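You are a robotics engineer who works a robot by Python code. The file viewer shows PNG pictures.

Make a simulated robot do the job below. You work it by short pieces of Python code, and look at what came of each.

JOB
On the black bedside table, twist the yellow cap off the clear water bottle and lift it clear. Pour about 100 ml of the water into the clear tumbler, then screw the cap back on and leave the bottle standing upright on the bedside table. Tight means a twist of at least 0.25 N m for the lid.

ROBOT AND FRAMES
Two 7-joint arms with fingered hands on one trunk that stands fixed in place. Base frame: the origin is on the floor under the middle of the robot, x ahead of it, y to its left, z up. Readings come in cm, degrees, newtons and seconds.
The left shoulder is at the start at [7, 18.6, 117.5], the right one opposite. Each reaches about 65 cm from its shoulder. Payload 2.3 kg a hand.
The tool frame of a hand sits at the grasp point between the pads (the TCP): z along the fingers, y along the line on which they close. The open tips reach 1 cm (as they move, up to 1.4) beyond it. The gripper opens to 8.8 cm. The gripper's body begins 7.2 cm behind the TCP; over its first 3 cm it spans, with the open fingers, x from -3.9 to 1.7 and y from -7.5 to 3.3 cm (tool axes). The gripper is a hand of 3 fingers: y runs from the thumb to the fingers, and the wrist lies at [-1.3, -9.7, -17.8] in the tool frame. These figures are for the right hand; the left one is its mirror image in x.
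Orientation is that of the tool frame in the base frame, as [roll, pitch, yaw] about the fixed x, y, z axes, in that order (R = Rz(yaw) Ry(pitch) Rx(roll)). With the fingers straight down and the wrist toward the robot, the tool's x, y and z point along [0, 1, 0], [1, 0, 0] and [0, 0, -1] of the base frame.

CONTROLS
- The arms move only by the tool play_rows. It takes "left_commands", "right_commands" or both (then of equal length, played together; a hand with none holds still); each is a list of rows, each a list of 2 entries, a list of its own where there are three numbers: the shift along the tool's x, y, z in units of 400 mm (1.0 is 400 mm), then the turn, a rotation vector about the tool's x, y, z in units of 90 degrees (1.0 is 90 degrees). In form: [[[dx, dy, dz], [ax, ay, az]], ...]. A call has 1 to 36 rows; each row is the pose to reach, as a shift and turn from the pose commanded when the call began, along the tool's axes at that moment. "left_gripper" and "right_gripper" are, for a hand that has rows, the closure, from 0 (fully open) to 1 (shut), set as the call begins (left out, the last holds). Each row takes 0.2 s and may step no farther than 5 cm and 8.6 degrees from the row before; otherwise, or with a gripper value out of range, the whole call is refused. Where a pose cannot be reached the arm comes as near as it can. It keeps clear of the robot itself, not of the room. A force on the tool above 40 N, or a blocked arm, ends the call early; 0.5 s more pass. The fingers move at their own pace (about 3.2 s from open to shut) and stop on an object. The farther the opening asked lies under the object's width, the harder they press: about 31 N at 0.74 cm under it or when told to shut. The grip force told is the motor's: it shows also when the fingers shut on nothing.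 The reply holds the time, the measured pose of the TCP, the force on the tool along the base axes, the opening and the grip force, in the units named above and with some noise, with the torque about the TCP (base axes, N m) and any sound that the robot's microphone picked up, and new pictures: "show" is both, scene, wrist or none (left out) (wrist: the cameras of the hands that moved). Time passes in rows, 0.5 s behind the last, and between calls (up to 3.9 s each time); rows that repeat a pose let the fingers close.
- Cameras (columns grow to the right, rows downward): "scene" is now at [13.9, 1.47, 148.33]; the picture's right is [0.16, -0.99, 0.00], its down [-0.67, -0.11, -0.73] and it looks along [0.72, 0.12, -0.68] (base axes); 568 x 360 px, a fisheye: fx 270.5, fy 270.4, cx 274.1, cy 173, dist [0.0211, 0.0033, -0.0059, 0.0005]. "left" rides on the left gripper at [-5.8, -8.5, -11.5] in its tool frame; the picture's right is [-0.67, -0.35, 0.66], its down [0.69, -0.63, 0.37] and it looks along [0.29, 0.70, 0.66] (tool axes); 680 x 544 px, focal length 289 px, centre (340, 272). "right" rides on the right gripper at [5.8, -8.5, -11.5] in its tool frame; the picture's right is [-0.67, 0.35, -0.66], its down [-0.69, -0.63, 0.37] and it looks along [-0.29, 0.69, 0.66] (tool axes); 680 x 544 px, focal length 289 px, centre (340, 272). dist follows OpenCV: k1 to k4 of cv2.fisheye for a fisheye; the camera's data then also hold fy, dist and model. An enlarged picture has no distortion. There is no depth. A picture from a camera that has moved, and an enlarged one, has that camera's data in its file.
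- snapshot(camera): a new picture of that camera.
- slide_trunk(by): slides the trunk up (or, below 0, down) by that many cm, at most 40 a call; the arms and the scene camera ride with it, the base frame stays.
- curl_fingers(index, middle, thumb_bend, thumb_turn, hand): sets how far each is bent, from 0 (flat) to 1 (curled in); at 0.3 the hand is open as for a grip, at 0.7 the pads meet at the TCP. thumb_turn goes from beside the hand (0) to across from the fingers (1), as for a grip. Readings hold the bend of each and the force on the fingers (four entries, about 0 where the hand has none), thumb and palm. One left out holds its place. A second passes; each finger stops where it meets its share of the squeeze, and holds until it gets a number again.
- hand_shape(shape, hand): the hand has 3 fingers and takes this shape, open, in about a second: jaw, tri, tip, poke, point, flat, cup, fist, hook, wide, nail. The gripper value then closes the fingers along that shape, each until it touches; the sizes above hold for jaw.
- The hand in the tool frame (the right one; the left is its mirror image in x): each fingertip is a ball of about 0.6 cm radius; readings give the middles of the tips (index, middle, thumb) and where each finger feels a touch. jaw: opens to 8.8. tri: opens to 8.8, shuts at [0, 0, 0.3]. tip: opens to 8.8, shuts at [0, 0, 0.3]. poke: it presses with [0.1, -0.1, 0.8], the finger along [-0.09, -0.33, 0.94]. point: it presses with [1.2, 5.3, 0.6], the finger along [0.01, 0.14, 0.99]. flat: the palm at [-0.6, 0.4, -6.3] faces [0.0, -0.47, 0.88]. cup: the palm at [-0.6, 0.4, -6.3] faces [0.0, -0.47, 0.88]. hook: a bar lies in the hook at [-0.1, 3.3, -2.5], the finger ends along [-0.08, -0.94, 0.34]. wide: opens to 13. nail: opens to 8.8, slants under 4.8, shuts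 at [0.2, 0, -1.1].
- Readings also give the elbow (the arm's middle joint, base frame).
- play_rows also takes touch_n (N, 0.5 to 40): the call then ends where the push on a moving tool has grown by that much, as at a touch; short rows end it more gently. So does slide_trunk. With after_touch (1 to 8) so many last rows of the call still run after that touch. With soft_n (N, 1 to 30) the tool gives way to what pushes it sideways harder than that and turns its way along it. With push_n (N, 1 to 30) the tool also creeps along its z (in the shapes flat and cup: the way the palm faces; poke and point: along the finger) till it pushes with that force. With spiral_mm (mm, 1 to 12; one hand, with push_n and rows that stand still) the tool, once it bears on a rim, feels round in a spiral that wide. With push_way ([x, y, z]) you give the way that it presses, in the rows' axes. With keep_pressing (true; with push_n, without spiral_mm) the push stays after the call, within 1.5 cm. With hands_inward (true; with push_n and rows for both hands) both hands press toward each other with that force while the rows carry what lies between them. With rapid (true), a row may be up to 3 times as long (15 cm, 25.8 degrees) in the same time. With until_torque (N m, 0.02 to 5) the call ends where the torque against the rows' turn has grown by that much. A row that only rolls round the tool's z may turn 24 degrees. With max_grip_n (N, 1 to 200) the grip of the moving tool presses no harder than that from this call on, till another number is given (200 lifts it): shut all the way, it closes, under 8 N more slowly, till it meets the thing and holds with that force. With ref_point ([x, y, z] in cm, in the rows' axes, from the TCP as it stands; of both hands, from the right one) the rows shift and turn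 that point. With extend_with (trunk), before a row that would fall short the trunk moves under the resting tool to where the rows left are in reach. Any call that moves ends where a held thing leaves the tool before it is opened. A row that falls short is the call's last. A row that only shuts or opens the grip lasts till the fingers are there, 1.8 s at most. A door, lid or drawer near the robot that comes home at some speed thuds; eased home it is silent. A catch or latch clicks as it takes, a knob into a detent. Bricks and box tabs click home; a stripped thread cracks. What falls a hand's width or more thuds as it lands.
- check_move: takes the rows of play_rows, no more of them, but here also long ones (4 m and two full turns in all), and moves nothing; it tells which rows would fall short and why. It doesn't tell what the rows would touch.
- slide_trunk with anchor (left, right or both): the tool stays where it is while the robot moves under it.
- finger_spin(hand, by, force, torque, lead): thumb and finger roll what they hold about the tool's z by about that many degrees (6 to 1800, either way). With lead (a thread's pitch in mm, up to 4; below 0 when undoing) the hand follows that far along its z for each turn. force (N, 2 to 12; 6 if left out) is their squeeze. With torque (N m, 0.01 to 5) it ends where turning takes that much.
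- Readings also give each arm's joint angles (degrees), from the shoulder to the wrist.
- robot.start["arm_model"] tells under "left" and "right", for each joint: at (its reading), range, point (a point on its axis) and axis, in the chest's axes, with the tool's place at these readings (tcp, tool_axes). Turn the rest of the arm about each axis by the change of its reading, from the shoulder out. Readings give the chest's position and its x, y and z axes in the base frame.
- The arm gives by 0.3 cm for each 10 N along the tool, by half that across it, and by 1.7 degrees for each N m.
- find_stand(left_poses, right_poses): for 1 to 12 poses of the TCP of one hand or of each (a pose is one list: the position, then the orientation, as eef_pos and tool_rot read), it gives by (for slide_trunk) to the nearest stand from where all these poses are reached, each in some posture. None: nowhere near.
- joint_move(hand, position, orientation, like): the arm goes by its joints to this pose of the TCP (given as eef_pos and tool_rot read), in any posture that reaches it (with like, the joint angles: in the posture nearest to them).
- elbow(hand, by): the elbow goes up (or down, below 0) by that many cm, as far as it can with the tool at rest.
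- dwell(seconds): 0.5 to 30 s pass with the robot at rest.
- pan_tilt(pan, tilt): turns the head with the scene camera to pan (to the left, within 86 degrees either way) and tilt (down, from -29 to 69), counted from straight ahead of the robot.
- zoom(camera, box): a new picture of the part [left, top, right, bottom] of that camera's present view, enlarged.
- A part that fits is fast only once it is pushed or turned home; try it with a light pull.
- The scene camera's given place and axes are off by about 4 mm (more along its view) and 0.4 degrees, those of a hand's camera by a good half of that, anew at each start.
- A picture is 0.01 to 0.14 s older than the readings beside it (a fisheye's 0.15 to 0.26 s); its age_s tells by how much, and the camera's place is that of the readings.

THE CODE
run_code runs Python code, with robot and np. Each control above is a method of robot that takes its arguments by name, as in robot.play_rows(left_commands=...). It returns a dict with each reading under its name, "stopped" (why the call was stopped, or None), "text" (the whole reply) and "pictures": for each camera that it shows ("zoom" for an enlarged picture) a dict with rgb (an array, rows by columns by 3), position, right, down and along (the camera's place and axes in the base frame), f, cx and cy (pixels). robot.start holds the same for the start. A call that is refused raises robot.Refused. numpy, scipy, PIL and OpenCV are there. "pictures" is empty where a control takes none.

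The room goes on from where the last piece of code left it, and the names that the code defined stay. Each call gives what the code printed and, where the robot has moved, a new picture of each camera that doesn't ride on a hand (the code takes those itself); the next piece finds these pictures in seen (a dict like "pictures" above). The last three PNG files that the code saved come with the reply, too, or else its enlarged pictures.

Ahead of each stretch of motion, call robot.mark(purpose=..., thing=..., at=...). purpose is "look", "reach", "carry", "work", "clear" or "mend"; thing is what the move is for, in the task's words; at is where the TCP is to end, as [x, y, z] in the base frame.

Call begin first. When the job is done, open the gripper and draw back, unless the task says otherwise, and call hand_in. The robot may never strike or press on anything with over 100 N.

Request:
begin()

```text
The code runs in /workdir/runs/start0.
clock: 0.0
left_eef_pos: [42.98, 17.9, 106.0]
left_tool_rot: [-179.9, 0.0, 90.0]
left_wrist_force: [0.4, 0.3, 0.1]
left_moment: [0.0, -0.02, -0.03]
left_opening: 8.76
left_gripper_force: 0.0
left_shape: jaw
left_bend: [0.3, 0.3, 0.3, 0.97]
left_finger forces: [0.1, 0.0, 0.0, 0.0, 0.0, 0.1]
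left_fingertips: [[-0.53, 4.96, 0.19], [0.97, 4.95, 0.26], [-0.01, -5.01, 0.12]]
left_joint angles: [152.2, 34.3, 25.7, 118.1, 87.5, 37.4, -107.2]
left_elbow: [17.86, 30.92, 133.9]
right_eef_pos: [42.15, -17.14, 108.6]
right_tool_rot: [-180.0, 0.0, 90.0]
right_wrist_force: [-0.5, -0.1, 0.9]
right_moment: [0.02, 0.01, -0.03]
right_opening: 8.74
right_gripper_force: 0.1
right_shape: jaw
right_bend: [0.3, 0.3, 0.3, 0.97]
right_finger forces: [0.0, 0.0, 0.0, 0.0, 0.0, 0.1]
right_fingertips: [[0.46, 4.88, 0.25], [-0.84, 4.91, 0.24], [0.04, -5.09, 0.1]]
right_joint angles: [165.8, 0.0, 0.5, 118.5, -2.1, -10.2, 2.5]
right_elbow: [14.87, -18.71, 139.05]
trunk travel left (down, up): [-73.3, 10.7]
chest position: [0.36, 0.06, 117.58]
chest axes: [[1.0, -0.0002, -0.0042], [0.0002, 1.0, -0.0007], [0.0042, 0.0007, 1.0]]
head pan, tilt: [9.4, 42.8]
at 0 s; pictures: scene
```

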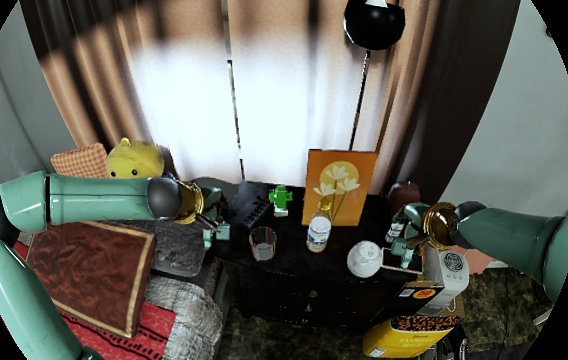

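```python
from PIL import Image
import json
print(robot.start.keys())
print(json.dumps(robot.start['arm_model'],default=lambda o: np.array(o).tolist()))
z=robot.zoom(camera='scene',box=[220,160,420,300])
print({k:v for k,v in z['pictures']['zoom'].items() if k!='rgb'}, z['pictures']['zoom']['rgb'].shape)
Image.fromarray(z['pictures']['zoom']['rgb']).save('a.png')
l=robot.snapshot(camera='left'); r=robot.snapshot(camera='right')
print(l.keys())
Image.fromarray(l['pictures']['left']['rgb']).save('l.png')
Image.fromarray(r['pictures']['right']['rgb']).save('r.png')
for p in (l['pictures']['left'],r['pictures']['right'],robot.start['pictures']['scene']): print({k:v for k,v in p.items() if k!='rgb'})
```

```text
dict_keys(['stopped', 'text', 'clock', 'left_eef_pos', 'left_tool_rot', 'left_wrist_force', 'left_moment', 'left_opening', 'left_gripper_force', 'left_shape', 'left_bend', 'left_finger forces', 'left_fingertips', 'left_joint angles', 'left_elbow', 'right_eef_pos', 'right_tool_rot', 'right_wrist_force', 'right_moment', 'right_opening', 'right_gripper_force', 'right_shape', 'right_bend', 'right_finger forces', 'right_fingertips', 'right_joint angles', 'right_elbow', 'trunk travel left (down, up)', 'chest position', 'chest axes', 'head pan, tilt', 'pictures', 'arm_model'])
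{"left": {"at": [152.24, 34.31, 25.66, 118.08, 87.46, 37.43, -107.21], "range": [[-66.0, 170.0], [-23.0, 147.0], [-147.0, 147.0], [2.0, 144.0], [-164.0, 164.0], [-115.0, 115.0], [-172.0, 172.0]], "point": [[6.51, 13.13, 0.01], [6.51, 18.51, 0.01], [9.13, 22.37, 5.04], [17.34, 30.57, 16.32], [23.33, 27.4, 14.07], [32.31, 19.07, 6.58], [35.65, 19.07, 2.21]], "axis": [[0.0, -1.0, -0.0007], [-0.8868, -0.0003, 0.4621], [-0.3817, -0.5632, -0.7329], [0.1492, 0.745, -0.6502], [-0.6252, 0.5805, 0.5217], [0.7587, 0.2953, 0.5806], [-0.6077, -0.0003, 0.7942]], "slides": [false, false, false, false, false, false, false], "tcp": [42.13, 17.81, -11.14], "tool_axes": [[0.0003, 1.0, 0.0006], [1.0, -0.0003, 0.0074], [0.0074, 0.0006, -1.0]]}, "right": {"at": [165.84, -0.04, 0.52, 118.52, -2.15, -10.15, 2.49], "range": [[-66.0, 170.0], [-23.0, 147.0], [-147.0, 147.0], [2.0, 144.0], [-164.0, 164.0], [-115.0, 115.0], [-172.0, 172.0]], "point": [[6.51, -13.31, -0.01], [6.51, -18.68, -0.01], [8.16, -18.68, 6.65], [14.24, -18.66, 21.64], [20.79, -18.59, 18.78], [31.39, -18.47, 9.09], [34.73, -18.47, 4.72]], "axis": [[0.0, -1.0, -0.0007], [0.9706, 0.0002, -0.2405], [0.2405, 0.0001, 0.9706], [-0.0091, 1.0, 0.0022], [0.738, 0.0082, -0.6748], [0.0344, -0.9991, 0.0255], [0.6077, 0.0006, -0.7942]], "slides": [false, false, false, false, false, false, false], "tcp": [41.2, -17.19, -8.62], "tool_axes": [[0.0001, 1.0, 0.0009], [1.0, -0.0001, 0.0074], [0.0074, 0.0009, -1.0]]}}
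{'position': array([ 13.9 ,   1.47, 148.33]), 'right': array([ 0.1623, -0.9867,  0.    ]), 'down': array([-0.6731, -0.1107, -0.7312]), 'along': array([ 0.7215,  0.1186, -0.6822]), 'f': 658.2, 'cx': 143.1, 'cy': 116.5, 'age_s': 0.229} (568, 568, 3)
dict_keys(['stopped', 'text', 'taken', 'pictures'])
{'position': array([ 34.52,  12.12, 117.54]), 'right': array([-0.3489, -0.671 , -0.6543]), 'down': array([-0.6304,  0.6846, -0.366 ]), 'along': array([ 0.6935,  0.2847, -0.6618]), 'f': 288.9, 'cx': 340.0, 'cy': 272.0, 'age_s': 0.031}
{'position': array([ 33.67, -11.4 , 120.18]), 'right': array([ 0.35  , -0.6689,  0.6558]), 'down': array([-0.63  , -0.6862, -0.3636]), 'along': array([ 0.6932, -0.2859, -0.6616]), 'f': 288.9, 'cx': 340.0, 'cy': 272.0, 'age_s': 0.024}
{'position': array([ 13.9 ,   1.47, 148.33]), 'right': array([ 0.1623, -0.9867,  0.    ]), 'down': array([-0.6731, -0.1107, -0.7312]), 'along': array([ 0.7215,  0.1186, -0.6822]), 'f': 270.5, 'cx': 274.1, 'cy': 173.0, 'fy': 270.4, 'dist': array([ 0.0211,  0.0033, -0.0059,  0.0005]), 'model': 'fisheye', 'age_s': 0.229}
at 0 s; pictures: a.png, l.png, r.png
```

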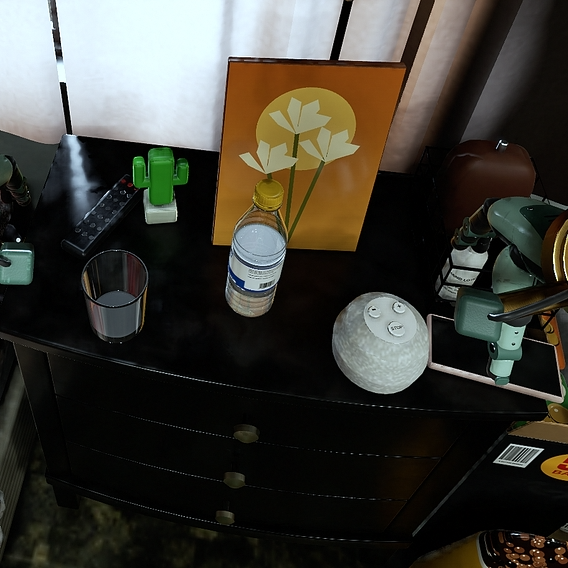

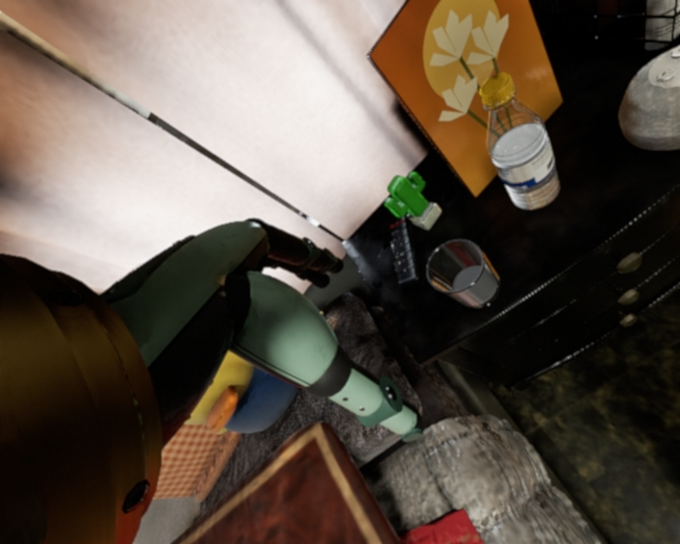

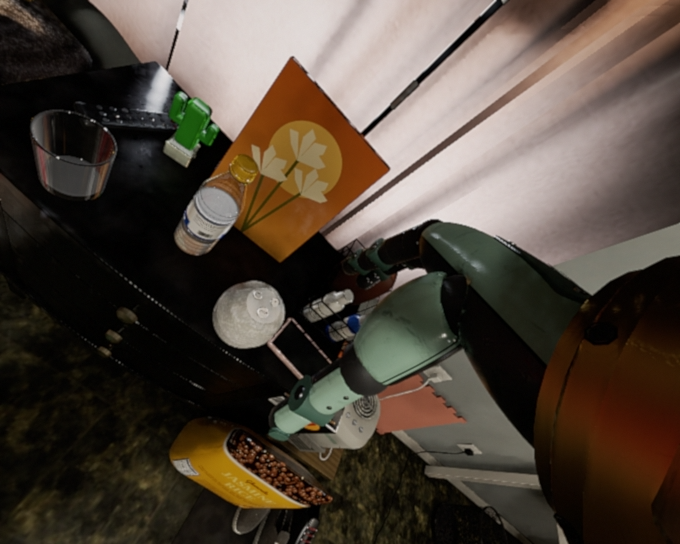

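```python
def Z(cam,box,name):
    z=robot.zoom(camera=cam,box=box)['pictures']['zoom']
    Image.fromarray(z['rgb']).save(name+'.png')
    print(name,z['rgb'].shape,{k:v for k,v in z.items() if k!='rgb'})
    return z
zs=Z('scene',[285,190,355,260],'zs')
zl=Z('left',[440,60,600,220],'zl')
zr=Z('right',[155,140,280,265],'zr')
```

```text
zs (568, 568, 3) {'position': array([ 13.9 ,   1.47, 148.33]), 'right': array([ 0.1623, -0.9867,  0.    ]), 'down': array([-0.6731, -0.1107, -0.7312]), 'along': array([ 0.7215,  0.1186, -0.6822]), 'f': 2033.3, 'cx': -81.0, 'cy': -128.3, 'age_s': 0.229}
zl (544, 680, 3) {'position': array([ 34.52,  12.12, 117.54]), 'right': array([-0.3489, -0.671 , -0.6543]), 'down': array([-0.6304,  0.6846, -0.366 ]), 'along': array([ 0.6935,  0.2847, -0.6618]), 'f': 982.2, 'cx': -272.0, 'cy': 720.8, 'age_s': 0.031}
zr (544, 680, 3) {'position': array([ 33.67, -11.4 , 120.18]), 'right': array([ 0.35  , -0.6689,  0.6558]), 'down': array([-0.63  , -0.6862, -0.3636]), 'along': array([ 0.6932, -0.2859, -0.6616]), 'f': 1257.2, 'cx': 873.1, 'cy': 574.5, 'age_s': 0.024}
at 0 s; pictures: zs.png, zl.png, zr.png
```

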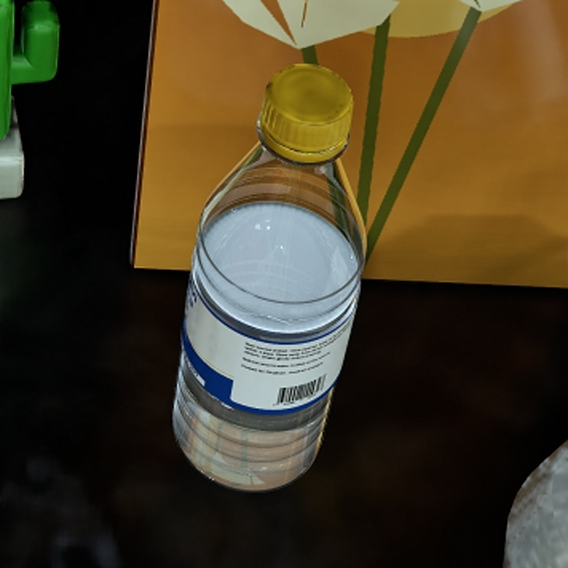

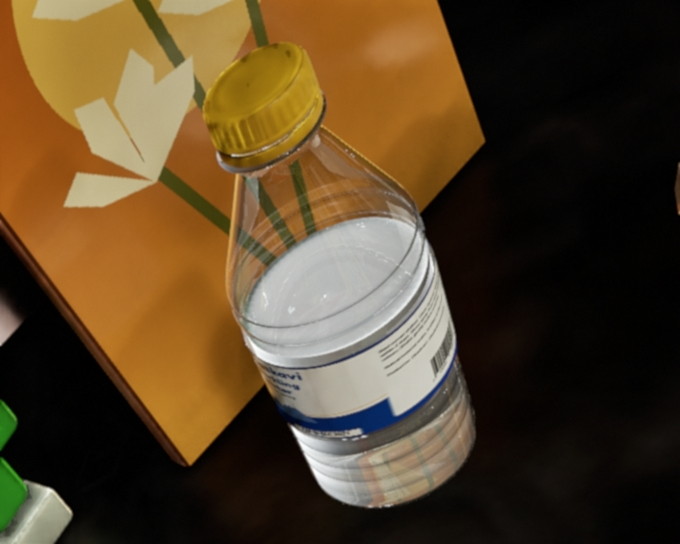

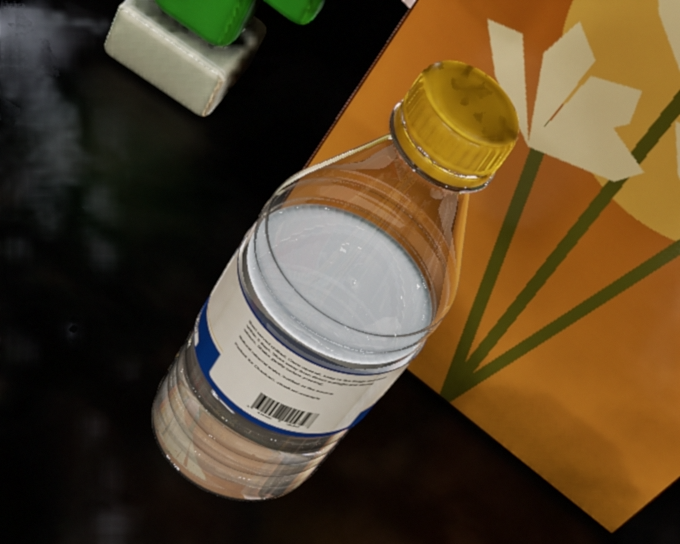

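```python
def ray(p,u,v):
    d=p['along']+p['right']*(u-p['cx'])/p['f']+p['down']*(v-p['cy'])/p['f']
    return np.array(p['position'],float),d/np.linalg.norm(d)
def tri(*obs):
    A=np.zeros((3,3));b=np.zeros(3);rs=[ray(*o) for o in obs]
    for o,d in rs:
        M=np.eye(3)-np.outer(d,d);A+=M;b+=M@o
    x=np.linalg.solve(A,b)
    return x.round(2),[round(float(np.linalg.norm(np.cross(x-o,d))),2) for o,d in rs]
def proj(p,X):
    X=np.atleast_2d(X)-p['position']
    z=X@p['along']
    return np.stack([p['cx']+p['f']*(X@p['right'])/z,p['cy']+p['f']*(X@p['down'])/z],1)
def onz(p,u,v,z):
    o,d=ray(p,u,v);return o+d*(z-o[2])/d[2]
print('cap top',tri((zs,309,94),(zl,254,83),(zr,470,102)))
print('pic BL',tri((zs,134,267),(zl,189,465)))
print('pic BR',tri((zr,613,532),(zl,485,141)))
print('flower',tri((zs,300,48),(zl,155,181),(zr,530,147)))
ts=Z('scene',[238,218,290,270],'ts')
tl=Z('left',[415,225,515,320],'tl')
tr=Z('right',[15,100,130,210],'tr')
```

```text
cap top (array([63.68, -4.51, 92.86]), [0.28, 0.09, 0.25])
pic BL (array([71.73,  0.83, 70.31]), [0.25, 0.25])
pic BR (array([ 73.83, -19.2 ,  70.88]), [0.13, 0.13])
flower (array([73.69, -4.95, 84.54]), [0.35, 0.17, 0.22])
ts (568, 568, 3) {'position': array([ 13.9 ,   1.47, 148.33]), 'right': array([ 0.1623, -0.9867,  0.    ]), 'down': array([-0.6731, -0.1107, -0.7312]), 'along': array([ 0.7215,  0.1186, -0.6822]), 'f': 2118.9, 'cx': 367.0, 'cy': -292.2, 'age_s': 0.229}
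tl (544, 680, 3) {'position': array([ 34.52,  12.12, 117.54]), 'right': array([-0.3489, -0.671 , -0.6543]), 'down': array([-0.6304,  0.6846, -0.366 ]), 'along': array([ 0.6935,  0.2847, -0.6618]), 'f': 1654.2, 'cx': -375.8, 'cy': 269.1, 'age_s': 0.031}
tr (544, 680, 3) {'position': array([ 33.67, -11.4 , 120.18]), 'right': array([ 0.35  , -0.6689,  0.6558]), 'down': array([-0.63  , -0.6862, -0.3636]), 'along': array([ 0.6932, -0.2859, -0.6616]), 'f': 1428.6, 'cx': 1662.9, 'cy': 850.6, 'age_s': 0.024}
at 0 s; pictures: ts.png, tl.png, tr.png
```

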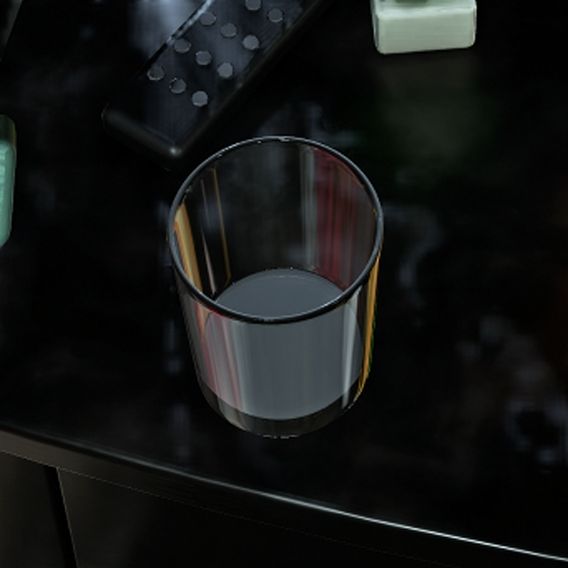

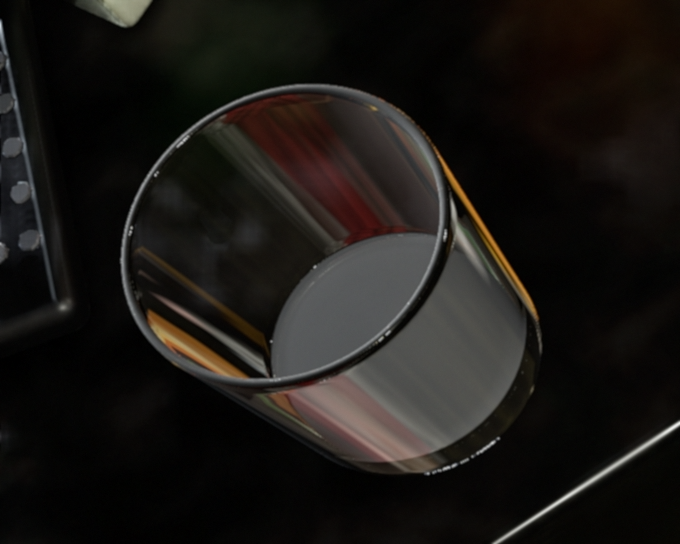

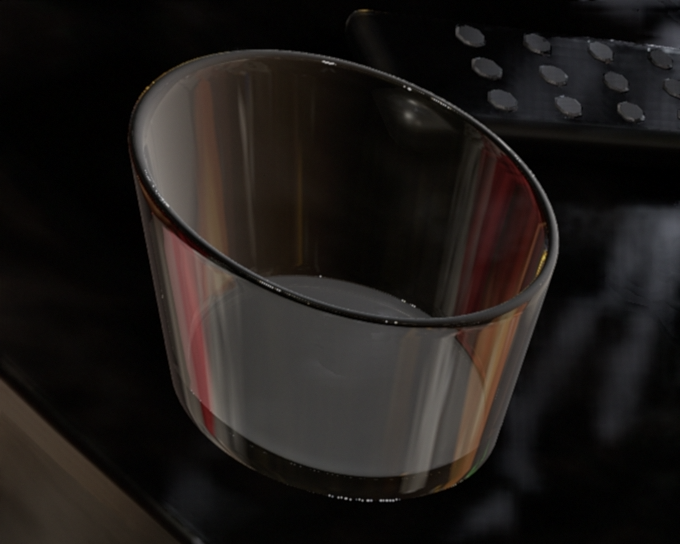

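```python
from scipy.optimize import least_squares
def fitcirc(obs,x0,fix=None):
    def res(q):
        out=[]
        for p,pts in obs:
            for u,v in pts:
                X=onz(p,u,v,q[2]); out.append(np.hypot(X[0]-q[0],X[1]-q[1])-q[3])
        if fix:
            for i,val in fix.items(): out.append(100*(q[i]-val))
        return out
    s=least_squares(res,x0); return s.x.round(2),np.abs(s.fun).max().round(2)
rim=[(ts,[(277,136),(383,228),(277,323),(168,230),(200,168),(352,168),(352,294),(200,296)]),
(tl,[(310,84),(453,215),(260,389),(122,262),(183,139),(386,338),(420,125),(160,350)]),
(tr,[(250,49),(129,135),(559,240),(410,328),(200,250),(440,98),(520,305)])]
print('rim',fitcirc(rim,[58,10,80,4]))
for o in rim: print(fitcirc([o],[58,10,80,4],{2:80}))
floor=[(ts,[(285,268),(280,419),(203,345),(364,345)]),
(tl,[(410,233),(272,350),(526,320),(380,461),(470,425),(316,267)]),
(tr,[(300,276),(380,477),(195,400),(470,450),(250,441)])]
print('floor',fitcirc(floor,[58,10,72,3.5]))
bot=[(ts,[(280,437),(230,425),(335,419)]),(tl,[(430,473),(498,440),(535,380)]),(tr,[(370,499),(260,474),(450,490),(200,430)])]
print('bot',fitcirc(bot,[58,10,70,3.5]))
ws=[(zs,[(275,203),(360,270),(205,240),(280,328)]),(zl,[(380,217),(250,305),(427,255),(320,358),(300,244)]),(zr,[(305,207),(433,310),(251,250),(370,356),(390,240)])]
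print('water',fitcirc(ws,[63,-4,83,3.]))
bb=[(zs,[(250,491),(190,460),(310,465)]),(zl,[(380,507),(450,478),(330,495),(475,430)]),(zr,[(250,501),(180,470),(153,420),(285,494)])]
print('botbottle',fitcirc(bb,[63,-4,70,3.],{0:63.68,1:-4.51}))
cp=[(zs,[(309,64),(353,97),(308,125),(266,92)]),(zl,[(285,41),(204,110),(240,120),(298,70),(240,58)]),(zr,[(450,61),(421,85),(518,125),(485,141),(495,82)])]
print('cap',fitcirc(cp,[63,-4,92,1.5]))
```

```text
rim (array([57.92, 12.24, 79.91,  4.06]), np.float64(0.39))
(array([57.49, 12.11, 80.  ,  4.  ]), np.float64(0.12))
(array([57.98, 12.31, 80.  ,  4.07]), np.float64(0.05))
(array([58.18, 12.24, 80.  ,  4.09]), np.float64(0.03))
floor (array([57.95, 12.23, 71.73,  3.34]), np.float64(0.39))
bot (array([58.13, 12.39, 70.04,  3.49]), np.float64(0.33))
water (array([63.8 , -4.62, 82.57,  3.09]), np.float64(0.45))
botbottle (array([63.68, -4.51, 71.23,  3.15]), np.float64(0.4))
cap (array([63.63, -4.45, 92.96,  1.49]), np.float64(0.45))
at 0 s; pictures: none, as the robot has not moved
```

```python
import cv2
print('rim',fitcirc(rim[1:],[58,10,80,4]))
print('floor',fitcirc(floor[1:],[58,10,72,3.5]))
print('bot',fitcirc(bot[1:],[58,10,70,3.5]))
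print('water',fitcirc(ws[1:],[63,-4,83,3.]))
print('cap',fitcirc(cp[1:],[63,-4,92,1.5]))
print('cap top',tri((zl,254,83),(zr,470,102)))
def rect(p,c,z0,z1,w=5,s=36):
    # vertical plane through axis facing the camera
    d=np.array([c[0],c[1]])-p['position'][:2]; d/=np.linalg.norm(d)
    e=np.array([d[1],-d[0],0])
    us=np.arange(-w,w,1/s); zz=np.arange(z1,z0,-1/s)
    U,ZZ=np.meshgrid(us,zz)
    X=np.array([c[0],c[1],0])+U[...,None]*e+ZZ[...,None]*np.array([0,0,1])
    q=proj(p,X.reshape(-1,3)).reshape(*U.shape,2).astype(np.float32)
    im=cv2.remap(p['rgb'],q[...,0],q[...,1],cv2.INTER_LINEAR)
    im=(255*(im/255.)**0.7).astype(np.uint8)
    for z in range(int(np.ceil(z0)),int(z1)+1):
        y=int((z1-z)*s); cv2.line(im,(0,y),(25,y),(0,255,0),1); cv2.putText(im,str(z),(0,y-2),0,0.35,(0,255,0))
        for u in range(-w+1,w): cv2.circle(im,(int((u+w)*s),y),1,(255,0,0),-1)
    return im
c=[63.8,-4.5]
Image.fromarray(np.hstack([rect(p,c,66,96) for p in (zs,zl,zr)])).save('a.png')
```

```text
rim (array([58.16, 12.31, 79.86,  4.09]), np.float64(0.15))
floor (array([58.09, 12.31, 71.67,  3.38]), np.float64(0.12))
bot (array([58.31, 12.38, 71.03,  3.93]), np.float64(0.12))
water (array([64.04, -4.56, 82.48,  3.1 ]), np.float64(0.33))
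cap (array([64.04, -4.45, 92.79,  1.47]), np.float64(0.19))
cap top (array([63.91, -4.49, 92.83]), [0.11, 0.11])
at 0 s; pictures: a.png
```

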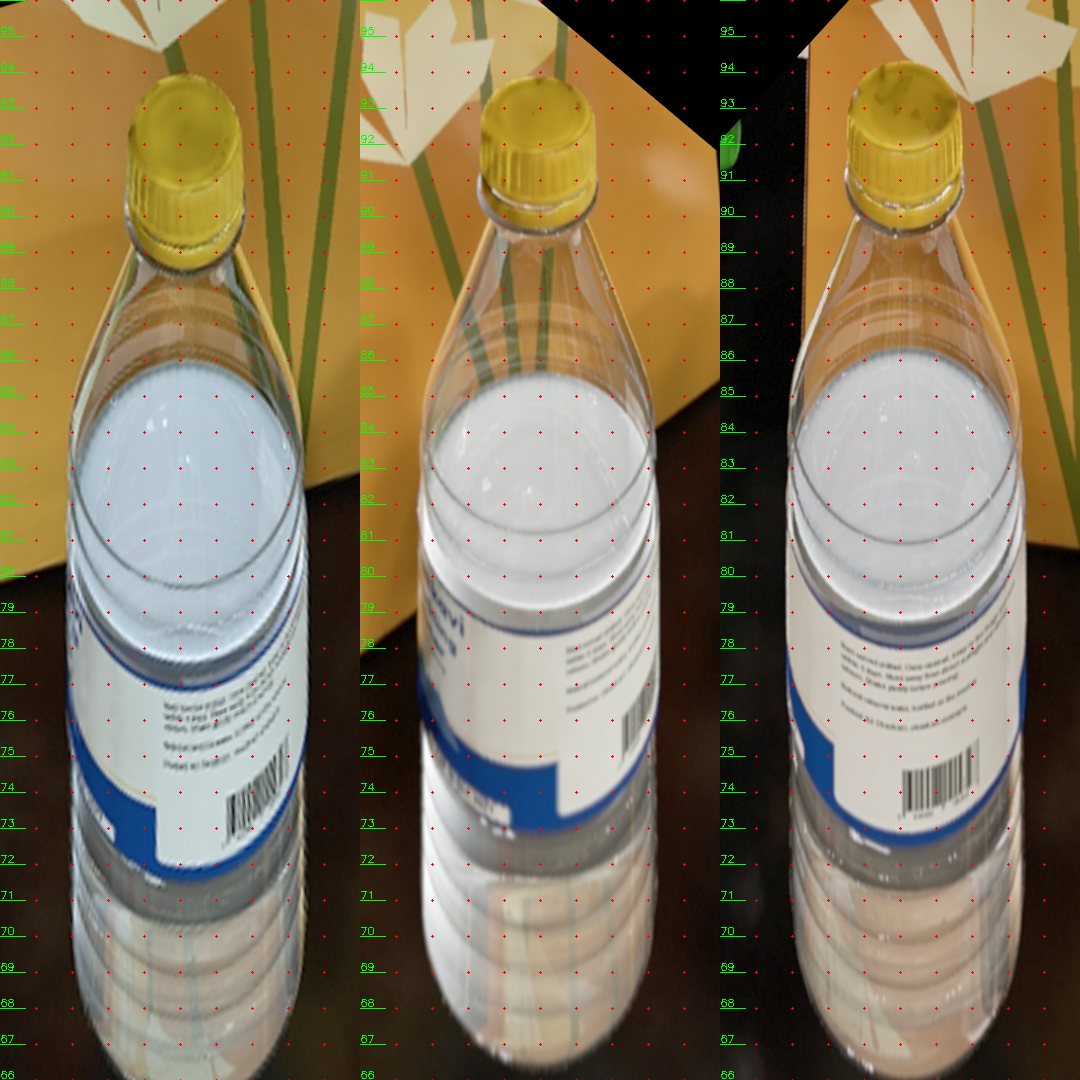

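```python
L0=l['pictures']['left'];R0=r['pictures']['right']
zw=robot.zoom(camera='scene',box=[190,140,470,340])['pictures']['zoom']
def top(p,z,s=8,x0=25,x1=90,y0=-50,y1=35):
    xs=np.arange(x1,x0,-1/s); ys=np.arange(y1,y0,-1/s)
    Y,X=np.meshgrid(ys,xs)
    q=proj(p,np.stack([X,Y,np.full_like(X,z)],-1).reshape(-1,3)).reshape(*X.shape,2).astype(np.float32)
    im=cv2.remap(p['rgb'],q[...,0],q[...,1],cv2.INTER_LINEAR)
    im=(255*(im/255.)**0.5).astype(np.uint8)
    for x in range(x0+5,x1,10):
        for y in range(y0,y1,10):
            cv2.circle(im,(int((y1-y)*s),int((x1-x)*s)),2,(255,0,0),-1)
        cv2.putText(im,str(x),(0,int((x1-x)*s)),0,0.4,(0,255,0))
    for y in range(y0,y1,10): cv2.putText(im,str(y),(int((y1-y)*s),12),0,0.4,(0,255,0))
    return im
Image.fromarray(np.vstack([top(zw,70.5),top(R0,70.5)])).save('a.png')
n1=Z('scene',[335,230,395,290],'n1'); n2=Z('right',[200,265,300,365],'n2')
```

```text
n1 (568, 568, 3) {'position': array([ 13.9 ,   1.47, 148.33]), 'right': array([ 0.1623, -0.9867,  0.    ]), 'down': array([-0.6731, -0.1107, -0.7312]), 'along': array([ 0.7215,  0.1186, -0.6822]), 'f': 2043.6, 'cx': -474.0, 'cy': -442.3, 'age_s': 0.229}
n2 (544, 680, 3) {'position': array([ 33.67, -11.4 , 120.18]), 'right': array([ 0.35  , -0.6689,  0.6558]), 'down': array([-0.63  , -0.6862, -0.3636]), 'along': array([ 0.6932, -0.2859, -0.6616]), 'f': 1571.5, 'cx': 829.6, 'cy': 38.1, 'age_s': 0.024}
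at 0 s; pictures: a.png, n1.png, n2.png
```

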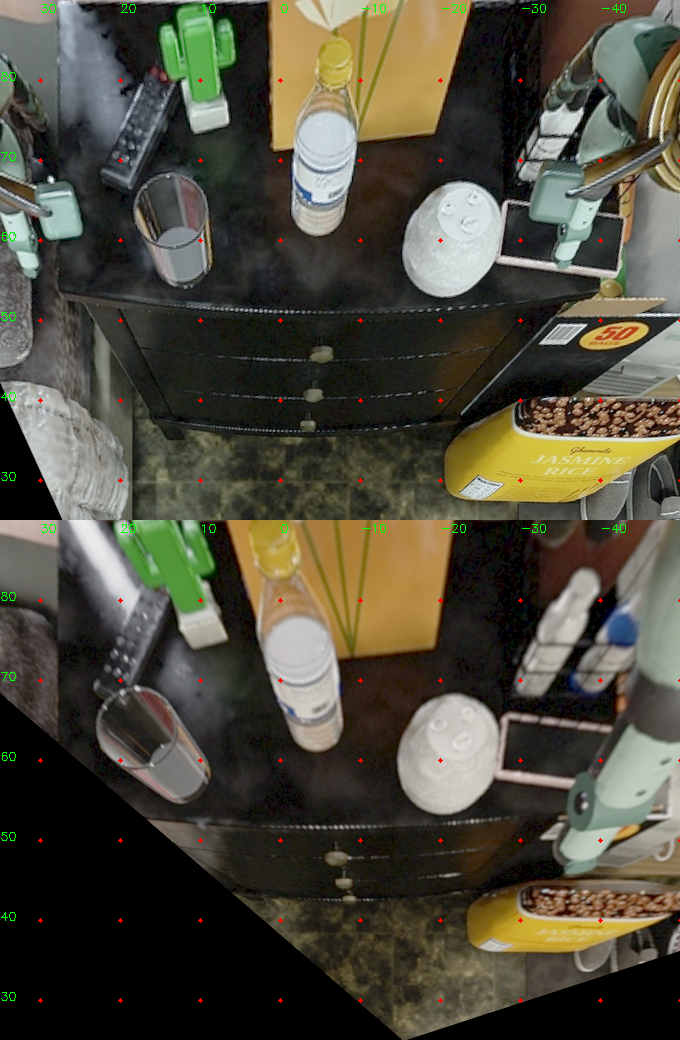

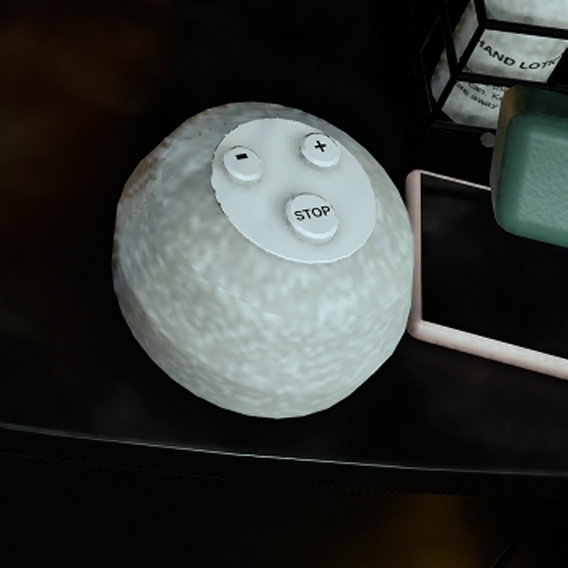

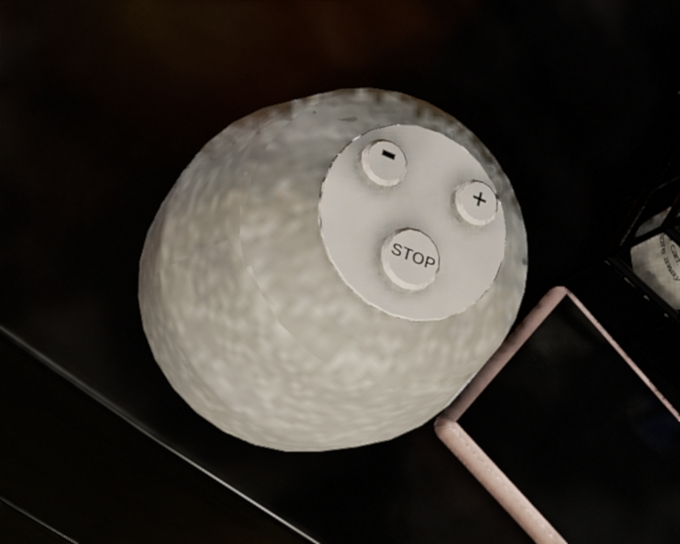

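```python
print('stop btn',tri((n1,313,213),(n2,413,256)),'minus',tri((n1,242,157),(n2,388,154)))
print('pic top',tri((L0,369,55),(R0,293,57)), 'cactus', tri((L0,402,178),(R0,198,100)))
from scipy.spatial.transform import Rotation as Rot, Slerp
AM=robot.start['arm_model']
def Rz(a): return Rot.from_euler('z',a,degrees=True).as_matrix()
def Rax(ax,a): ax=np.array(ax,float); return Rot.from_rotvec(ax/np.linalg.norm(ax)*np.radians(a)).as_matrix()
def eul(R): return Rot.from_matrix(R).as_euler('xyz',degrees=True)
def mat(e): return Rot.from_euler('xyz',e,degrees=True).as_matrix()
CA=np.array(robot.start['chest axes']).T
def rod(ax,a):
    a=np.radians(a);K=np.array([[0,-ax[2],ax[1]],[ax[2],0,-ax[0]],[-ax[1],ax[0],0]]);return np.eye(3)+np.sin(a)*K+(1-np.cos(a))*K@K
def fk(h,q,H):
    m=AM[h];R=np.eye(3);t=np.zeros(3);pts=[]
    for i in range(7):
        p=np.array(m['point'][i]);ax=np.array(m['axis'][i]);ax/=np.linalg.norm(ax)
        pts.append(R@p+t)
        Ri=rod(ax,q[i]-m['at'][i]); t=t+R@(p-Ri@p); R=R@Ri
    c=np.array([0.36,0.06,H])
    return CA@(R@np.array(m['tcp'])+t)+c, CA@R@np.array(m['tool_axes']).T, np.array(pts)@CA.T+c
def ik(h,P,R,H,q0,w=0.01):
    m=AM[h];lo,hi=np.array(m['range']).T;q0=np.clip(q0,lo+1,hi-1)
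    def res(q):
        p,r_,_=fk(h,q,H)
        return np.r_[p-P,30*Rot.from_matrix(r_@R.T).as_rotvec(),w*(q-q0)]
    s=least_squares(res,q0,bounds=(lo,hi))
    return s.x,np.linalg.norm(s.fun[:6])
for h in ('left','right'):
    p,R_,pts=fk(h,AM[h]['at'],117.58);print(p,eul(R_),pts[3])
def Rside(yaw): # right hand, x up, z at yaw
    z=np.array([np.cos(np.radians(yaw)),np.sin(np.radians(yaw)),0]);x=np.array([0,0,1.]);return np.stack([x,np.cross(z,x),z],1)
def Rtop(yaw): # z down, y at yaw
    y=np.array([np.cos(np.radians(yaw)),np.sin(np.radians(yaw)),0]);z=np.array([0,0,-1.]);return np.stack([np.cross(y,z),y,z],1)
B0=np.array([63.9,-4.5,80.])
for H in (95,100,105):
  for yaw in (30,40,50):
    R_=Rside(yaw);P=B0+2.5*R_[:,2]
    q,e=ik('right',P,R_,H,np.array([40,10,0,50,0,0,-90.]),0.002)
    print(H,yaw,q.round(),round(e,2),fk('right',q,H)[2][[3,5]].round())
```

```text
stop btn (array([ 57.42, -21.03,  78.64]), [0.29, 0.29]) minus (array([ 58.24, -18.17,  80.48]), [0.32, 0.32])
pic top (array([ 75.78,   1.31, 101.13]), [0.08, 0.08]) cactus (array([72.69,  8.35, 86.32]), [0.34, 0.34])
[ 42.446774  17.853776 106.250587] [1.79816649e+02 5.76258918e-03 8.99714196e+01] [ 17.774658  30.637956 133.805773]
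[ 41.520358 -17.144274 108.798993] [ 1.79816654e+02 -1.14315088e-02  8.99828699e+01] [ 14.687156 -18.5877   139.173254]
95 30 [  72.  -23.  -42.   11.  -97.  -34. -130.] 0.48 [[ 27. -11.  87.]
 [ 45.  -4.  79.]]
95 40 [  66.   -3.   96.   25.  132.  -32. -144.] 0.01 [[ 28. -15.  86.]
 [ 46.  -7.  79.]]
95 50 [  68.    2.   89.   27.  117.  -25. -124.] 0.01 [[ 28. -17.  86.]
 [ 47. -10.  79.]]
100 30 [  65.  -23.  -56.   12.  -91.  -36. -123.] 2.38 [[ 26. -11.  90.]
 [ 44.  -5.  80.]]
100 40 [  60.   -9.  105.   12.  106.  -30. -128.] 1.68 [[ 26. -13.  89.]
 [ 45.  -7.  80.]]
100 50 [  62.   -5.   96.   12.   90.  -26. -104.] 1.59 [[ 27. -14.  89.]
 [ 45. -10.  80.]]
105 30 [  58.  -23.  -78.   12.  -75.  -35. -118.] 4.64 [[ 25. -12.  93.]
 [ 42.  -6.  82.]]
105 40 [  56.   -8.  102.   12.  104.  -33. -124.] 4.0 [[ 26. -13.  93.]
 [ 43.  -8.  82.]]
105 50 [  57.   -5.   95.   12.   90.  -29. -103.] 3.91 [[ 26. -14.  93.]
 [ 44. -10.  82.]]
at 0 s; pictures: none, as the robot has not moved
```

```python
CMD={h:(np.array(robot.start[h+'_eef_pos'],float),mat([180,0,90])) for h in ('left','right')}
def rows_of(h,poses,base=None):
    P0,R0_=base if base is not None else CMD[h]
    return [[(R0_.T@(P-P0)/40).tolist(),(Rot.from_matrix(R0_.T@R).as_rotvec(degrees=True)/90).tolist()] for P,R in poses]
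def chk(h,poses,dz=0):
    o=robot.check_move(**{h+'_commands':rows_of(h,[(np.array(P,float)+[0,0,dz],R) for P,R in poses])})
    print(o['text']);return o
H=92;dz=117.58-H
Rg=Rside(45);Pg=B0+2.5*Rg[:,2]
for S in ([42,0,81.5],[42,2,76]):
    S=np.array(S,float)
    Rp=Rax([1,0,0],-86)@Rg
    o=chk('right',[(Pg-11*Rg[:,2],Rg),(Pg,Rg),(Pg+[0,0,3],Rg),(S+2.5*Rg[:,2],Rg),(np.array([58,-1,83])+2.5*Rp[:,2],Rp)],dz)
    for a,b in ((-100,50),(-120,70)):
        C=S+[0,0,12]
        o=chk('left',[(C+[0,0,6],Rtop(a/2))]+[(C,Rtop(y)) for y in np.linspace(a,b,11)],dz)
print(o.keys())
```

```text
every row is in reach
right fingertips at the last pose, as now bent (base frame): [[63.2, -0.6, 110.2], [63.3, -2.0, 110.1], [56.1, -0.6, 103.2]]
left hand would fall short: row 2, 3, 4, 5 (row 2: joint 7 at its end (1 is at the shoulder); short by 5.8 cm and 49.0 degrees; the last pose is in reach with the trunk moved by 5.0 cm; with extend_with the robot looks for a place from which the rows are in reach)
left fingertips at the last pose, as now bent (base frame): [[45.4, 3.4, 118.9], [44.4, 4.4, 118.8], [38.7, -3.8, 119.0]]
left hand would fall short: row 1, 2, 3, 4, 5, 6, 12 (row 1: joint 7 at its end (1 is at the shoulder); short by 3.5 cm and 8.0 degrees; no clear posture reaches the last pose from here; it does with the tool turned by [-5.0, -14.0, 0.0] degrees about the base axes; with extend_with the robot looks for a place from which the rows are in reach)
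left fingertips at the last pose, as now bent (base frame): [[44.0, 4.4, 118.9], [42.7, 5.0, 118.8], [40.2, -4.7, 119.0]]
every row is in reach
right fingertips at the last pose, as now bent (base frame): [[63.2, -0.6, 110.2], [63.3, -2.0, 110.1], [56.1, -0.6, 103.2]]
left hand would fall short: row 2, 3, 4, 5 (row 2: joint 7 at its end (1 is at the shoulder); short by 5.3 cm and 45.0 degrees; another posture of the arm reaches the last pose; with extend_with the robot looks for a place from which the rows are in reach)
left fingertips at the last pose, as now bent (base frame): [[45.4, 5.4, 113.4], [44.4, 6.4, 113.3], [38.7, -1.8, 113.5]]
left hand would fall short: row 1, 2, 3, 4, 5 (row 1: joint 7 at its end (1 is at the shoulder); short by 1.9 cm and 5.0 degrees; the last pose is in reach with the trunk moved by 10.0 cm; with extend_with the robot looks for a place from which the rows are in reach)
left fingertips at the last pose, as now bent (base frame): [[44.0, 6.4, 113.4], [42.7, 7.0, 113.3], [40.2, -2.7, 113.5]]
dict_keys(['stopped', 'text', 'left hand would fall short', 'left fingertips at the last pose, as now bent (base frame)', 'pictures'])
at 0 s; pictures: scene
```

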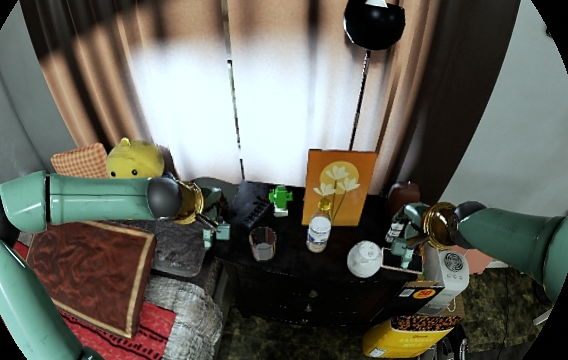

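```python
def sweep(h,C,H,yaws,q0,T=np.eye(3),show=True):
    q=np.array(q0,float);out=[]
    for y in yaws:
        q,e=ik(h,C,T@Rtop(y),H,q,0.004)
        out.append((y,e,q.copy()))
        if show: print(y,round(e,2),q.round(),fk(h,q,H)[2][3].round())
    return out
q0=AM['left']['at']
sweep('left',np.array([42,4,88.]),92,range(0,-121,-15),q0)
sweep('left',np.array([42,4,88.]),92,range(0,121,15),q0);
```

```text
0 0.0 [ 151.   11.   49.  100.  111.   53. -107.] [ 19.  21. 111.]
-15 0.0 [ 147.   19.   52.  101.  110.   49. -123.] [ 20.  24. 110.]
-30 0.0 [ 141.   25.   57.  100.  113.   48. -143.] [ 21.  27. 108.]
-45 0.0 [ 134.   30.   64.   96.  118.   50. -166.] [ 23.  28. 106.]
-60 1.67 [  94.   30.  119.   94.   90.   84. -172.] [28. 28. 95.]
-75 6.91 [  89.   27.  126.  102.   90.   89. -172.] [28. 27. 93.]
-90 11.98 [  82.   20.  140.  108.   90.  102. -172.] [29. 25. 91.]
-105 16.5 [  80.   12.  147.  111.   95.  112. -172.] [30. 22. 90.]
-120 20.72 [  81.    7.  147.  114.  102.  115. -172.] [30. 20. 90.]
0 0.0 [ 151.   11.   49.  100.  111.   53. -107.] [ 19.  21. 111.]
15 0.0 [152.   4.  47.  96. 116.  60. -95.] [ 19.  18. 111.]
30 0.0 [151.  -4.  46.  88. 121.  68. -85.] [ 19.  15. 111.]
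45 0.0 [149. -10.  44.  79. 127.  77. -77.] [ 20.  13. 110.]
60 0.0 [145. -16.  41.  67. 132.  88. -70.] [ 21.  11. 109.]
75 0.0 [138. -21.  37.  52. 136. 100. -64.] [ 22.   9. 106.]
90 0.44 [127. -23.  42.  34. 129. 115. -55.] [ 24.   8. 103.]
105 2.41 [129. -23.  32.  37. 143. 115. -43.] [ 24.   8. 103.]
120 4.09 [130. -23.  24.  39. 157. 115. -32.] [ 24.   9. 104.]
at 0 s; pictures: none, as the robot has not moved
```

```python
def chk2(h,poses,dz=0):
    o=robot.check_move(**{h+'_commands':rows_of(h,[(np.array(P,float)+[0,0,dz],R) for P,R in poses])})
    return o['text'].split('\n')[0][:170]
for C in ([42,4,94],[42,4,88],[38,4,88],[38,8,88],[40,6,84],[44,8,88]):
    Cm=np.array(C,float)*[1,-1,1]
    print(C)
    print('  neg',chk2('right',[(Cm,Rtop(-y)) for y in range(0,-161,-10)],dz))
    print('  pos',chk2('right',[(Cm,Rtop(-y)) for y in range(0,121,10)],dz))
    for yaw in (45,65):
        R_=Rside(yaw)
        print('  hold',yaw,chk2('right',[(Pg-11*Rg[:,2],Rg),(Pg,Rg),(np.array(C)-[0,0,12]+2.5*R_[:,2],R_)],dz))
sweep('left',np.array([40,6,88.]),92,range(75,-151,-15),[138,-21,37,52,-44,-100,116]);
```

```text
[42, 4, 94]
  neg right hand would fall short: row 13, 14, 15, 16, 17 (row 13: the arm is stretched; short by 0.3 cm and 10.0 degrees; no clear posture reaches the last pose from here; wit
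  pos right hand would fall short: row 9, 10, 11, 12, 13 (row 9: the arm would meet the robot's body; short by 0.1 cm and 13.0 degrees; no clear posture reaches the last pose f
  hold 45 every row is in reach
  hold 65 every row is in reach
[42, 4, 88]
  neg right hand would fall short: row 14, 15, 16, 17 (row 14: joint 6 at its end (1 is at the shoulder); short by 0.2 cm and 5.0 degrees; no clear posture reaches the last pos
  pos right hand would fall short: row 10, 11, 12, 13 (row 10: the arm would meet the robot's body; short by 0.0 cm and 5.0 degrees; no clear posture reaches the last pose from
  hold 45 every row is in reach
  hold 65 every row is in reach
[38, 4, 88]
  neg right hand would fall short: row 17 (row 17: joint 6 at its end (1 is at the shoulder); short by 0.1 cm and 6.0 degrees; the last pose is in reach with the trunk moved by
  pos right hand would fall short: row 11, 12, 13 (row 11: the arm would meet the robot's body; short by 0.1 cm and 4.0 degrees; the last pose is in reach with the trunk moved 
  hold 45 every row is in reach
  hold 65 every row is in reach
[38, 8, 88]
  neg right hand would fall short: row 17 (row 17: joint 6 at its end (1 is at the shoulder); short by 0.2 cm and 6.0 degrees; the last pose is in reach with the trunk moved by
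  pos right hand would fall short: row 13 (row 13: the arm would meet the robot's body; short by 0.1 cm and 5.0 degrees; the last pose is in reach with the trunk moved by 5.0 c
  hold 45 every row is in reach
  hold 65 every row is in reach
[40, 6, 84]
  neg right hand would fall short: row 17 (row 17: joint 6 at its end (1 is at the shoulder); short by 0.2 cm and 6.0 degrees; the last pose is in reach with the trunk moved by
  pos right hand would fall short: row 13 (row 13: the arm would meet the robot's body; short by 0.0 cm and 8.0 degrees; the last pose is in reach with the trunk moved by 5.0 c
  hold 45 every row is in reach
  hold 65 every row is in reach
[44, 8, 88]
  neg right hand would fall short: row 13, 14, 15, 16, 17 (row 13: joint 6 at its end (1 is at the shoulder); short by 0.2 cm and 5.0 degrees; no clear posture reaches the last
  pos right hand would fall short: row 11, 12, 13 (row 11: the arm would meet the robot's body; short by 0.1 cm and 6.0 degrees; no clear posture reaches the last pose from her
  hold 45 every row is in reach
  hold 65 every row is in reach
75 0.0 [146. -16.  39.  68. -43. -94. 121.] [ 21.  11. 109.]
60 0.0 [150. -10.  43.  80. -49. -85. 114.] [ 19.  13. 110.]
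45 0.0 [153.  -4.  45.  90. -55. -76. 107.] [ 19.  15. 111.]
30 0.0 [155.   3.  47.  99. -62. -68.  99.] [ 18.  18. 112.]
15 0.0 [155.  10.  49. 105. -68. -60.  89.] [ 18.  21. 112.]
0 0.0 [153.  18.  50. 109. -72. -54.  76.] [ 18.  24. 111.]
-15 0.0 [150.  25.  52. 110. -73. -50.  59.] [ 19.  27. 110.]
-30 0.0 [144.  32.  57. 108. -70. -49.  39.] [ 20.  29. 108.]
-45 0.0 [137.  36.  63. 104. -63. -51.  16.] [ 21.  31. 106.]
-60 0.0 [129.  38.  70.  97. -55. -56.  -7.] [ 22.  31. 104.]
-75 0.0 [122.  37.  77.  88. -48. -64. -27.] [ 24.  30. 102.]
-90 0.0 [117.  32.  82.  78. -43. -74. -46.] [ 25.  29. 101.]
-105 0.0 [113.  26.  85.  65. -40. -86. -62.] [ 27.  27. 100.]
-120 0.0 [111.  18.  87.  51. -39. -99. -78.] [ 28.  23. 100.]
-135 0.01 [ 110.    6.   87.   31.  -40. -114.  -95.] [ 29.  19. 100.]
-150 1.41 [ 120.   -2.   40.   31.   -2. -115. -121.] [ 28.  16. 102.]
at 0 s; pictures: scene
```

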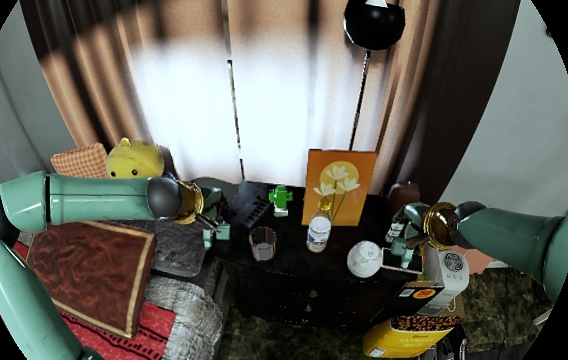

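```python
from scipy.interpolate import CubicSpline, PchipInterpolator
from scipy.spatial.transform import RotationSpline
def ease(s): return 0.5*s+0.5*(3*s**2-2*s**3)
def path(keys,n=None,dp=3.0,da=7.0,e=True):
    P=np.array([k[0] for k in keys],float);Rs=Rot.from_matrix([k[1] for k in keys])
    seg=[max(np.linalg.norm(P[i+1]-P[i])/dp,np.degrees((Rs[i].inv()*Rs[i+1]).magnitude())/da,1e-3) for i in range(len(keys)-1)]
    t=np.r_[0,np.cumsum(seg)]
    if n is None: n=max(1,int(np.ceil(t[-1]*(1.2 if e else 1))))
    s=np.arange(1,n+1)/n; s=np.clip((ease(s) if e else s)*t[-1],0,t[-1])
    Pi=PchipInterpolator(t,P)(s); Ri=Slerp(t,Rs)(s).as_matrix()
    return list(zip(Pi,Ri))
LAST={}
def show(o,hs=('left','right')):
    print('t',o['clock'],'stopped',o['stopped'])
    for h in hs:
        print(h,*[f"{k}={o[h+'_'+k]}" for k in ('eef_pos','tool_rot','wrist_force','moment','opening','gripper_force','bend','finger forces','fingertips','joint angles') if h+'_'+k in o])
    known=set(robot.start.keys())
    for k in o:
        if k not in known: print('  *',k,o[k])
def play(left=None,right=None,quiet=False,**kw):
    a={}
    if left is not None: a['left_commands']=rows_of('left',left)
    if right is not None: a['right_commands']=rows_of('right',right)
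    o=robot.play_rows(**a,**kw)
    for h,p in (('left',left),('right',right)):
        if p is None: continue
        if o['stopped'] or 'push_n' in kw or 'soft_n' in kw: CMD[h]=(np.array(o[h+'_eef_pos'],float),mat(o[h+'_tool_rot']))
        else: CMD[h]=(np.array(p[-1][0],float),p[-1][1])
    LAST['o']=o
    if not quiet: show(o,[h for h,p in (('left',left),('right',right)) if p is not None])
    return o
def box(a,b,n=4): return np.stack(np.meshgrid(*[np.linspace(a[i],b[i],n) for i in range(3)]),-1).reshape(-1,3)
def ball(c,r_):
    v=np.random.RandomState(0).randn(80,3);return np.array(c)+r_*v/np.linalg.norm(v,axis=1)[:,None]
HP=np.vstack([box([-2.4,4.3,-3],[2,6.2,0.9]),box([-2.4,2.5,-7.2],[2,5,-5]),box([-1.2,-5.7,-7],[1.2,-4.4,0.9]),box([-3.9,-7.5,-10.2],[1.7,3.3,-7.2]),ball([-1.3,-6,-13],4.7),ball([-1.3,-9.7,-17.8],5),ball([5.8,-8.5,-11.5],3.2)])
OBS={'machine':(58.3,-20.5,6,80),'tumbler':(58.15,12.3,4.1,79.9),'cactus':(74.5,9,4.5,87)}
def clear(poses,pts,obs):
    out={}
    for P,R in poses:
        X=pts@R.T+P
        for k,(cx,cy,rr,zt) in obs.items():
            dr=np.hypot(X[:,0]-cx,X[:,1]-cy)-rr;dzz=X[:,2]-zt
            d=np.where((dr>0)&(dzz>0),np.hypot(dr,dzz),np.maximum(dr,dzz)).min();out[k]=min(out.get(k,99),round(d,1))
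        dr=51-X[:,0];dzz=X[:,2]-70.5
        out['table']=min(out.get('table',99),round(np.where((dr>0)&(dzz>0),np.hypot(dr,dzz),np.maximum(dr,dzz)).min(),1))
        out['picture']=min(out.get('picture',99),round((71.5-X[:,0]).min(),1))
    return {k:float(v) for k,v in out.items()}
Rg=Rside(35);Pg=B0+2.5*Rg[:,2]
pre=Pg-8*Rg[:,2]+[0,0,4]
st=(CMD['right'][0]-[0,0,25.5],CMD['right'][1])
mid=Slerp([0,1],Rot.from_matrix([st[1],Rg]))(0.75).as_matrix()
pp=path([st,(np.array([50,-11,86.]),mid),(pre,Rg)])
print(len(pp),clear(pp,HP,{**OBS,'bottle':(63.9,-4.5,3.3,93)}))
print(clear(path([(pre,Rg),(Pg,Rg)],n=10),HP,{**OBS,'bottle':(63.9,-4.5,3.3,93)}))
print(chk2('right',pp+[(Pg,Rg),(Pg+Rg[:,2],Rg)],25.5))
Cm=np.array([39,-7,92.])
print(chk2('right',[(Cm+[0,0,8],Rtop(110))]+[(Cm,Rtop(-y)) for y in range(-120,91,10)],25.5))
print(ik('left',np.array([39,7,101.]),Rtop(-110),92,[113,26,85,65,-40,-86,-62]))
```

```text
18 {'machine': 0.6, 'tumbler': 11.1, 'cactus': 16.5, 'bottle': 3.0, 'table': 8.8, 'picture': 7.8}
{'machine': 0.4, 'tumbler': 7.4, 'cactus': 8.5, 'bottle': 0.2, 'table': 3.6, 'picture': 1.3}
every row is in reach
right hand would fall short: row 1 (row 1: joint 6 at its end (1 is at the shoulder); short by 0.4 cm and 2.0 degrees; another posture of the arm reaches the last pose; w
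(array([ 130.17187265,    6.508368  ,   69.29222591,   22.24701245,
        -18.08131852, -115.        ,  -72.55519225]), np.float64(1.2841922902340956))
at 0 s; pictures: scene
```

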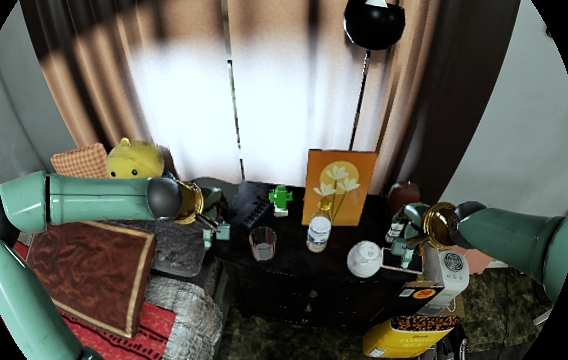

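```python
q,e=ik('left',np.array([39,7,99.]),Rtop(-80),92,[122,37,77,88,-48,-64,-27]);print(q.round(),e)
robot.mark(purpose='reach',thing='yellow cap',at=[39,7,124.5])
o=robot.joint_move(hand='left',position=[39,7,124.5],orientation=eul(Rtop(-80)).tolist(),like=q.tolist());show(o,['left'])
if not o['stopped']:
    robot.mark(purpose='reach',thing='clear water bottle',at=[42.15,-17.14,83.1])
    o=robot.slide_trunk(by=-25.5);show(o);print(o['chest position'],o['chest axes'])
```

```text
[131.  27.  84.  61. -39. -88. -35.] 0.0342244343369914
t 3.3 stopped None
left eef_pos=[38.95, 6.94, 124.66] tool_rot=[179.9, 0.1, 10.0] wrist_force=[0.8, -0.6, 0.0] moment=[0.0, 0.0, 0.01] opening=8.77 gripper_force=0.1 bend=[0.3, 0.3, 0.3, 0.97] finger forces=[0.0, 0.0, 0.0, 0.0, 0.1, 0.0] fingertips=[[-0.53, 4.96, 0.19], [0.97, 4.95, 0.26], [-0.01, -5.01, 0.12]] joint angles=[133.5, 27.6, 80.9, 63.9, -36.6, -86.6, -34.7]
t 6.9 stopped None
left eef_pos=[38.95, 7.0, 99.09] tool_rot=[179.8, 0.1, 10.0] wrist_force=[-0.6, 0.0, 0.1] moment=[0.01, 0.0, -0.03] opening=8.77 gripper_force=0.0 bend=[0.3, 0.3, 0.3, 0.97] finger forces=[0.0, 0.1, 0.1, 0.1, 0.0, 0.0] fingertips=[[-0.53, 4.96, 0.19], [0.97, 4.95, 0.26], [-0.01, -5.01, 0.12]] joint angles=[133.7, 27.5, 80.6, 63.4, -36.4, -86.7, -35.0]
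right eef_pos=[42.16, -17.0, 83.16] tool_rot=[-180.0, 0.1, 90.0] wrist_force=[-0.2, -0.2, -0.2] moment=[0.0, -0.02, -0.04] opening=8.79 gripper_force=0.1 bend=[0.3, 0.3, 0.3, 0.97] finger forces=[0.1, 0.1, 0.0, 0.0, 0.0, 0.0] fingertips=[[0.46, 4.88, 0.25], [-0.84, 4.91, 0.24], [0.04, -5.09, 0.1]] joint angles=[165.9, -0.2, 0.6, 118.2, -2.2, -10.5, 2.6]
[0.33, 0.03, 92.1] [[1.0, 0.0, -0.0044], [0.0, 1.0, -0.0003], [0.0044, 0.0003, 1.0]]
at 7 s; pictures: scene
```

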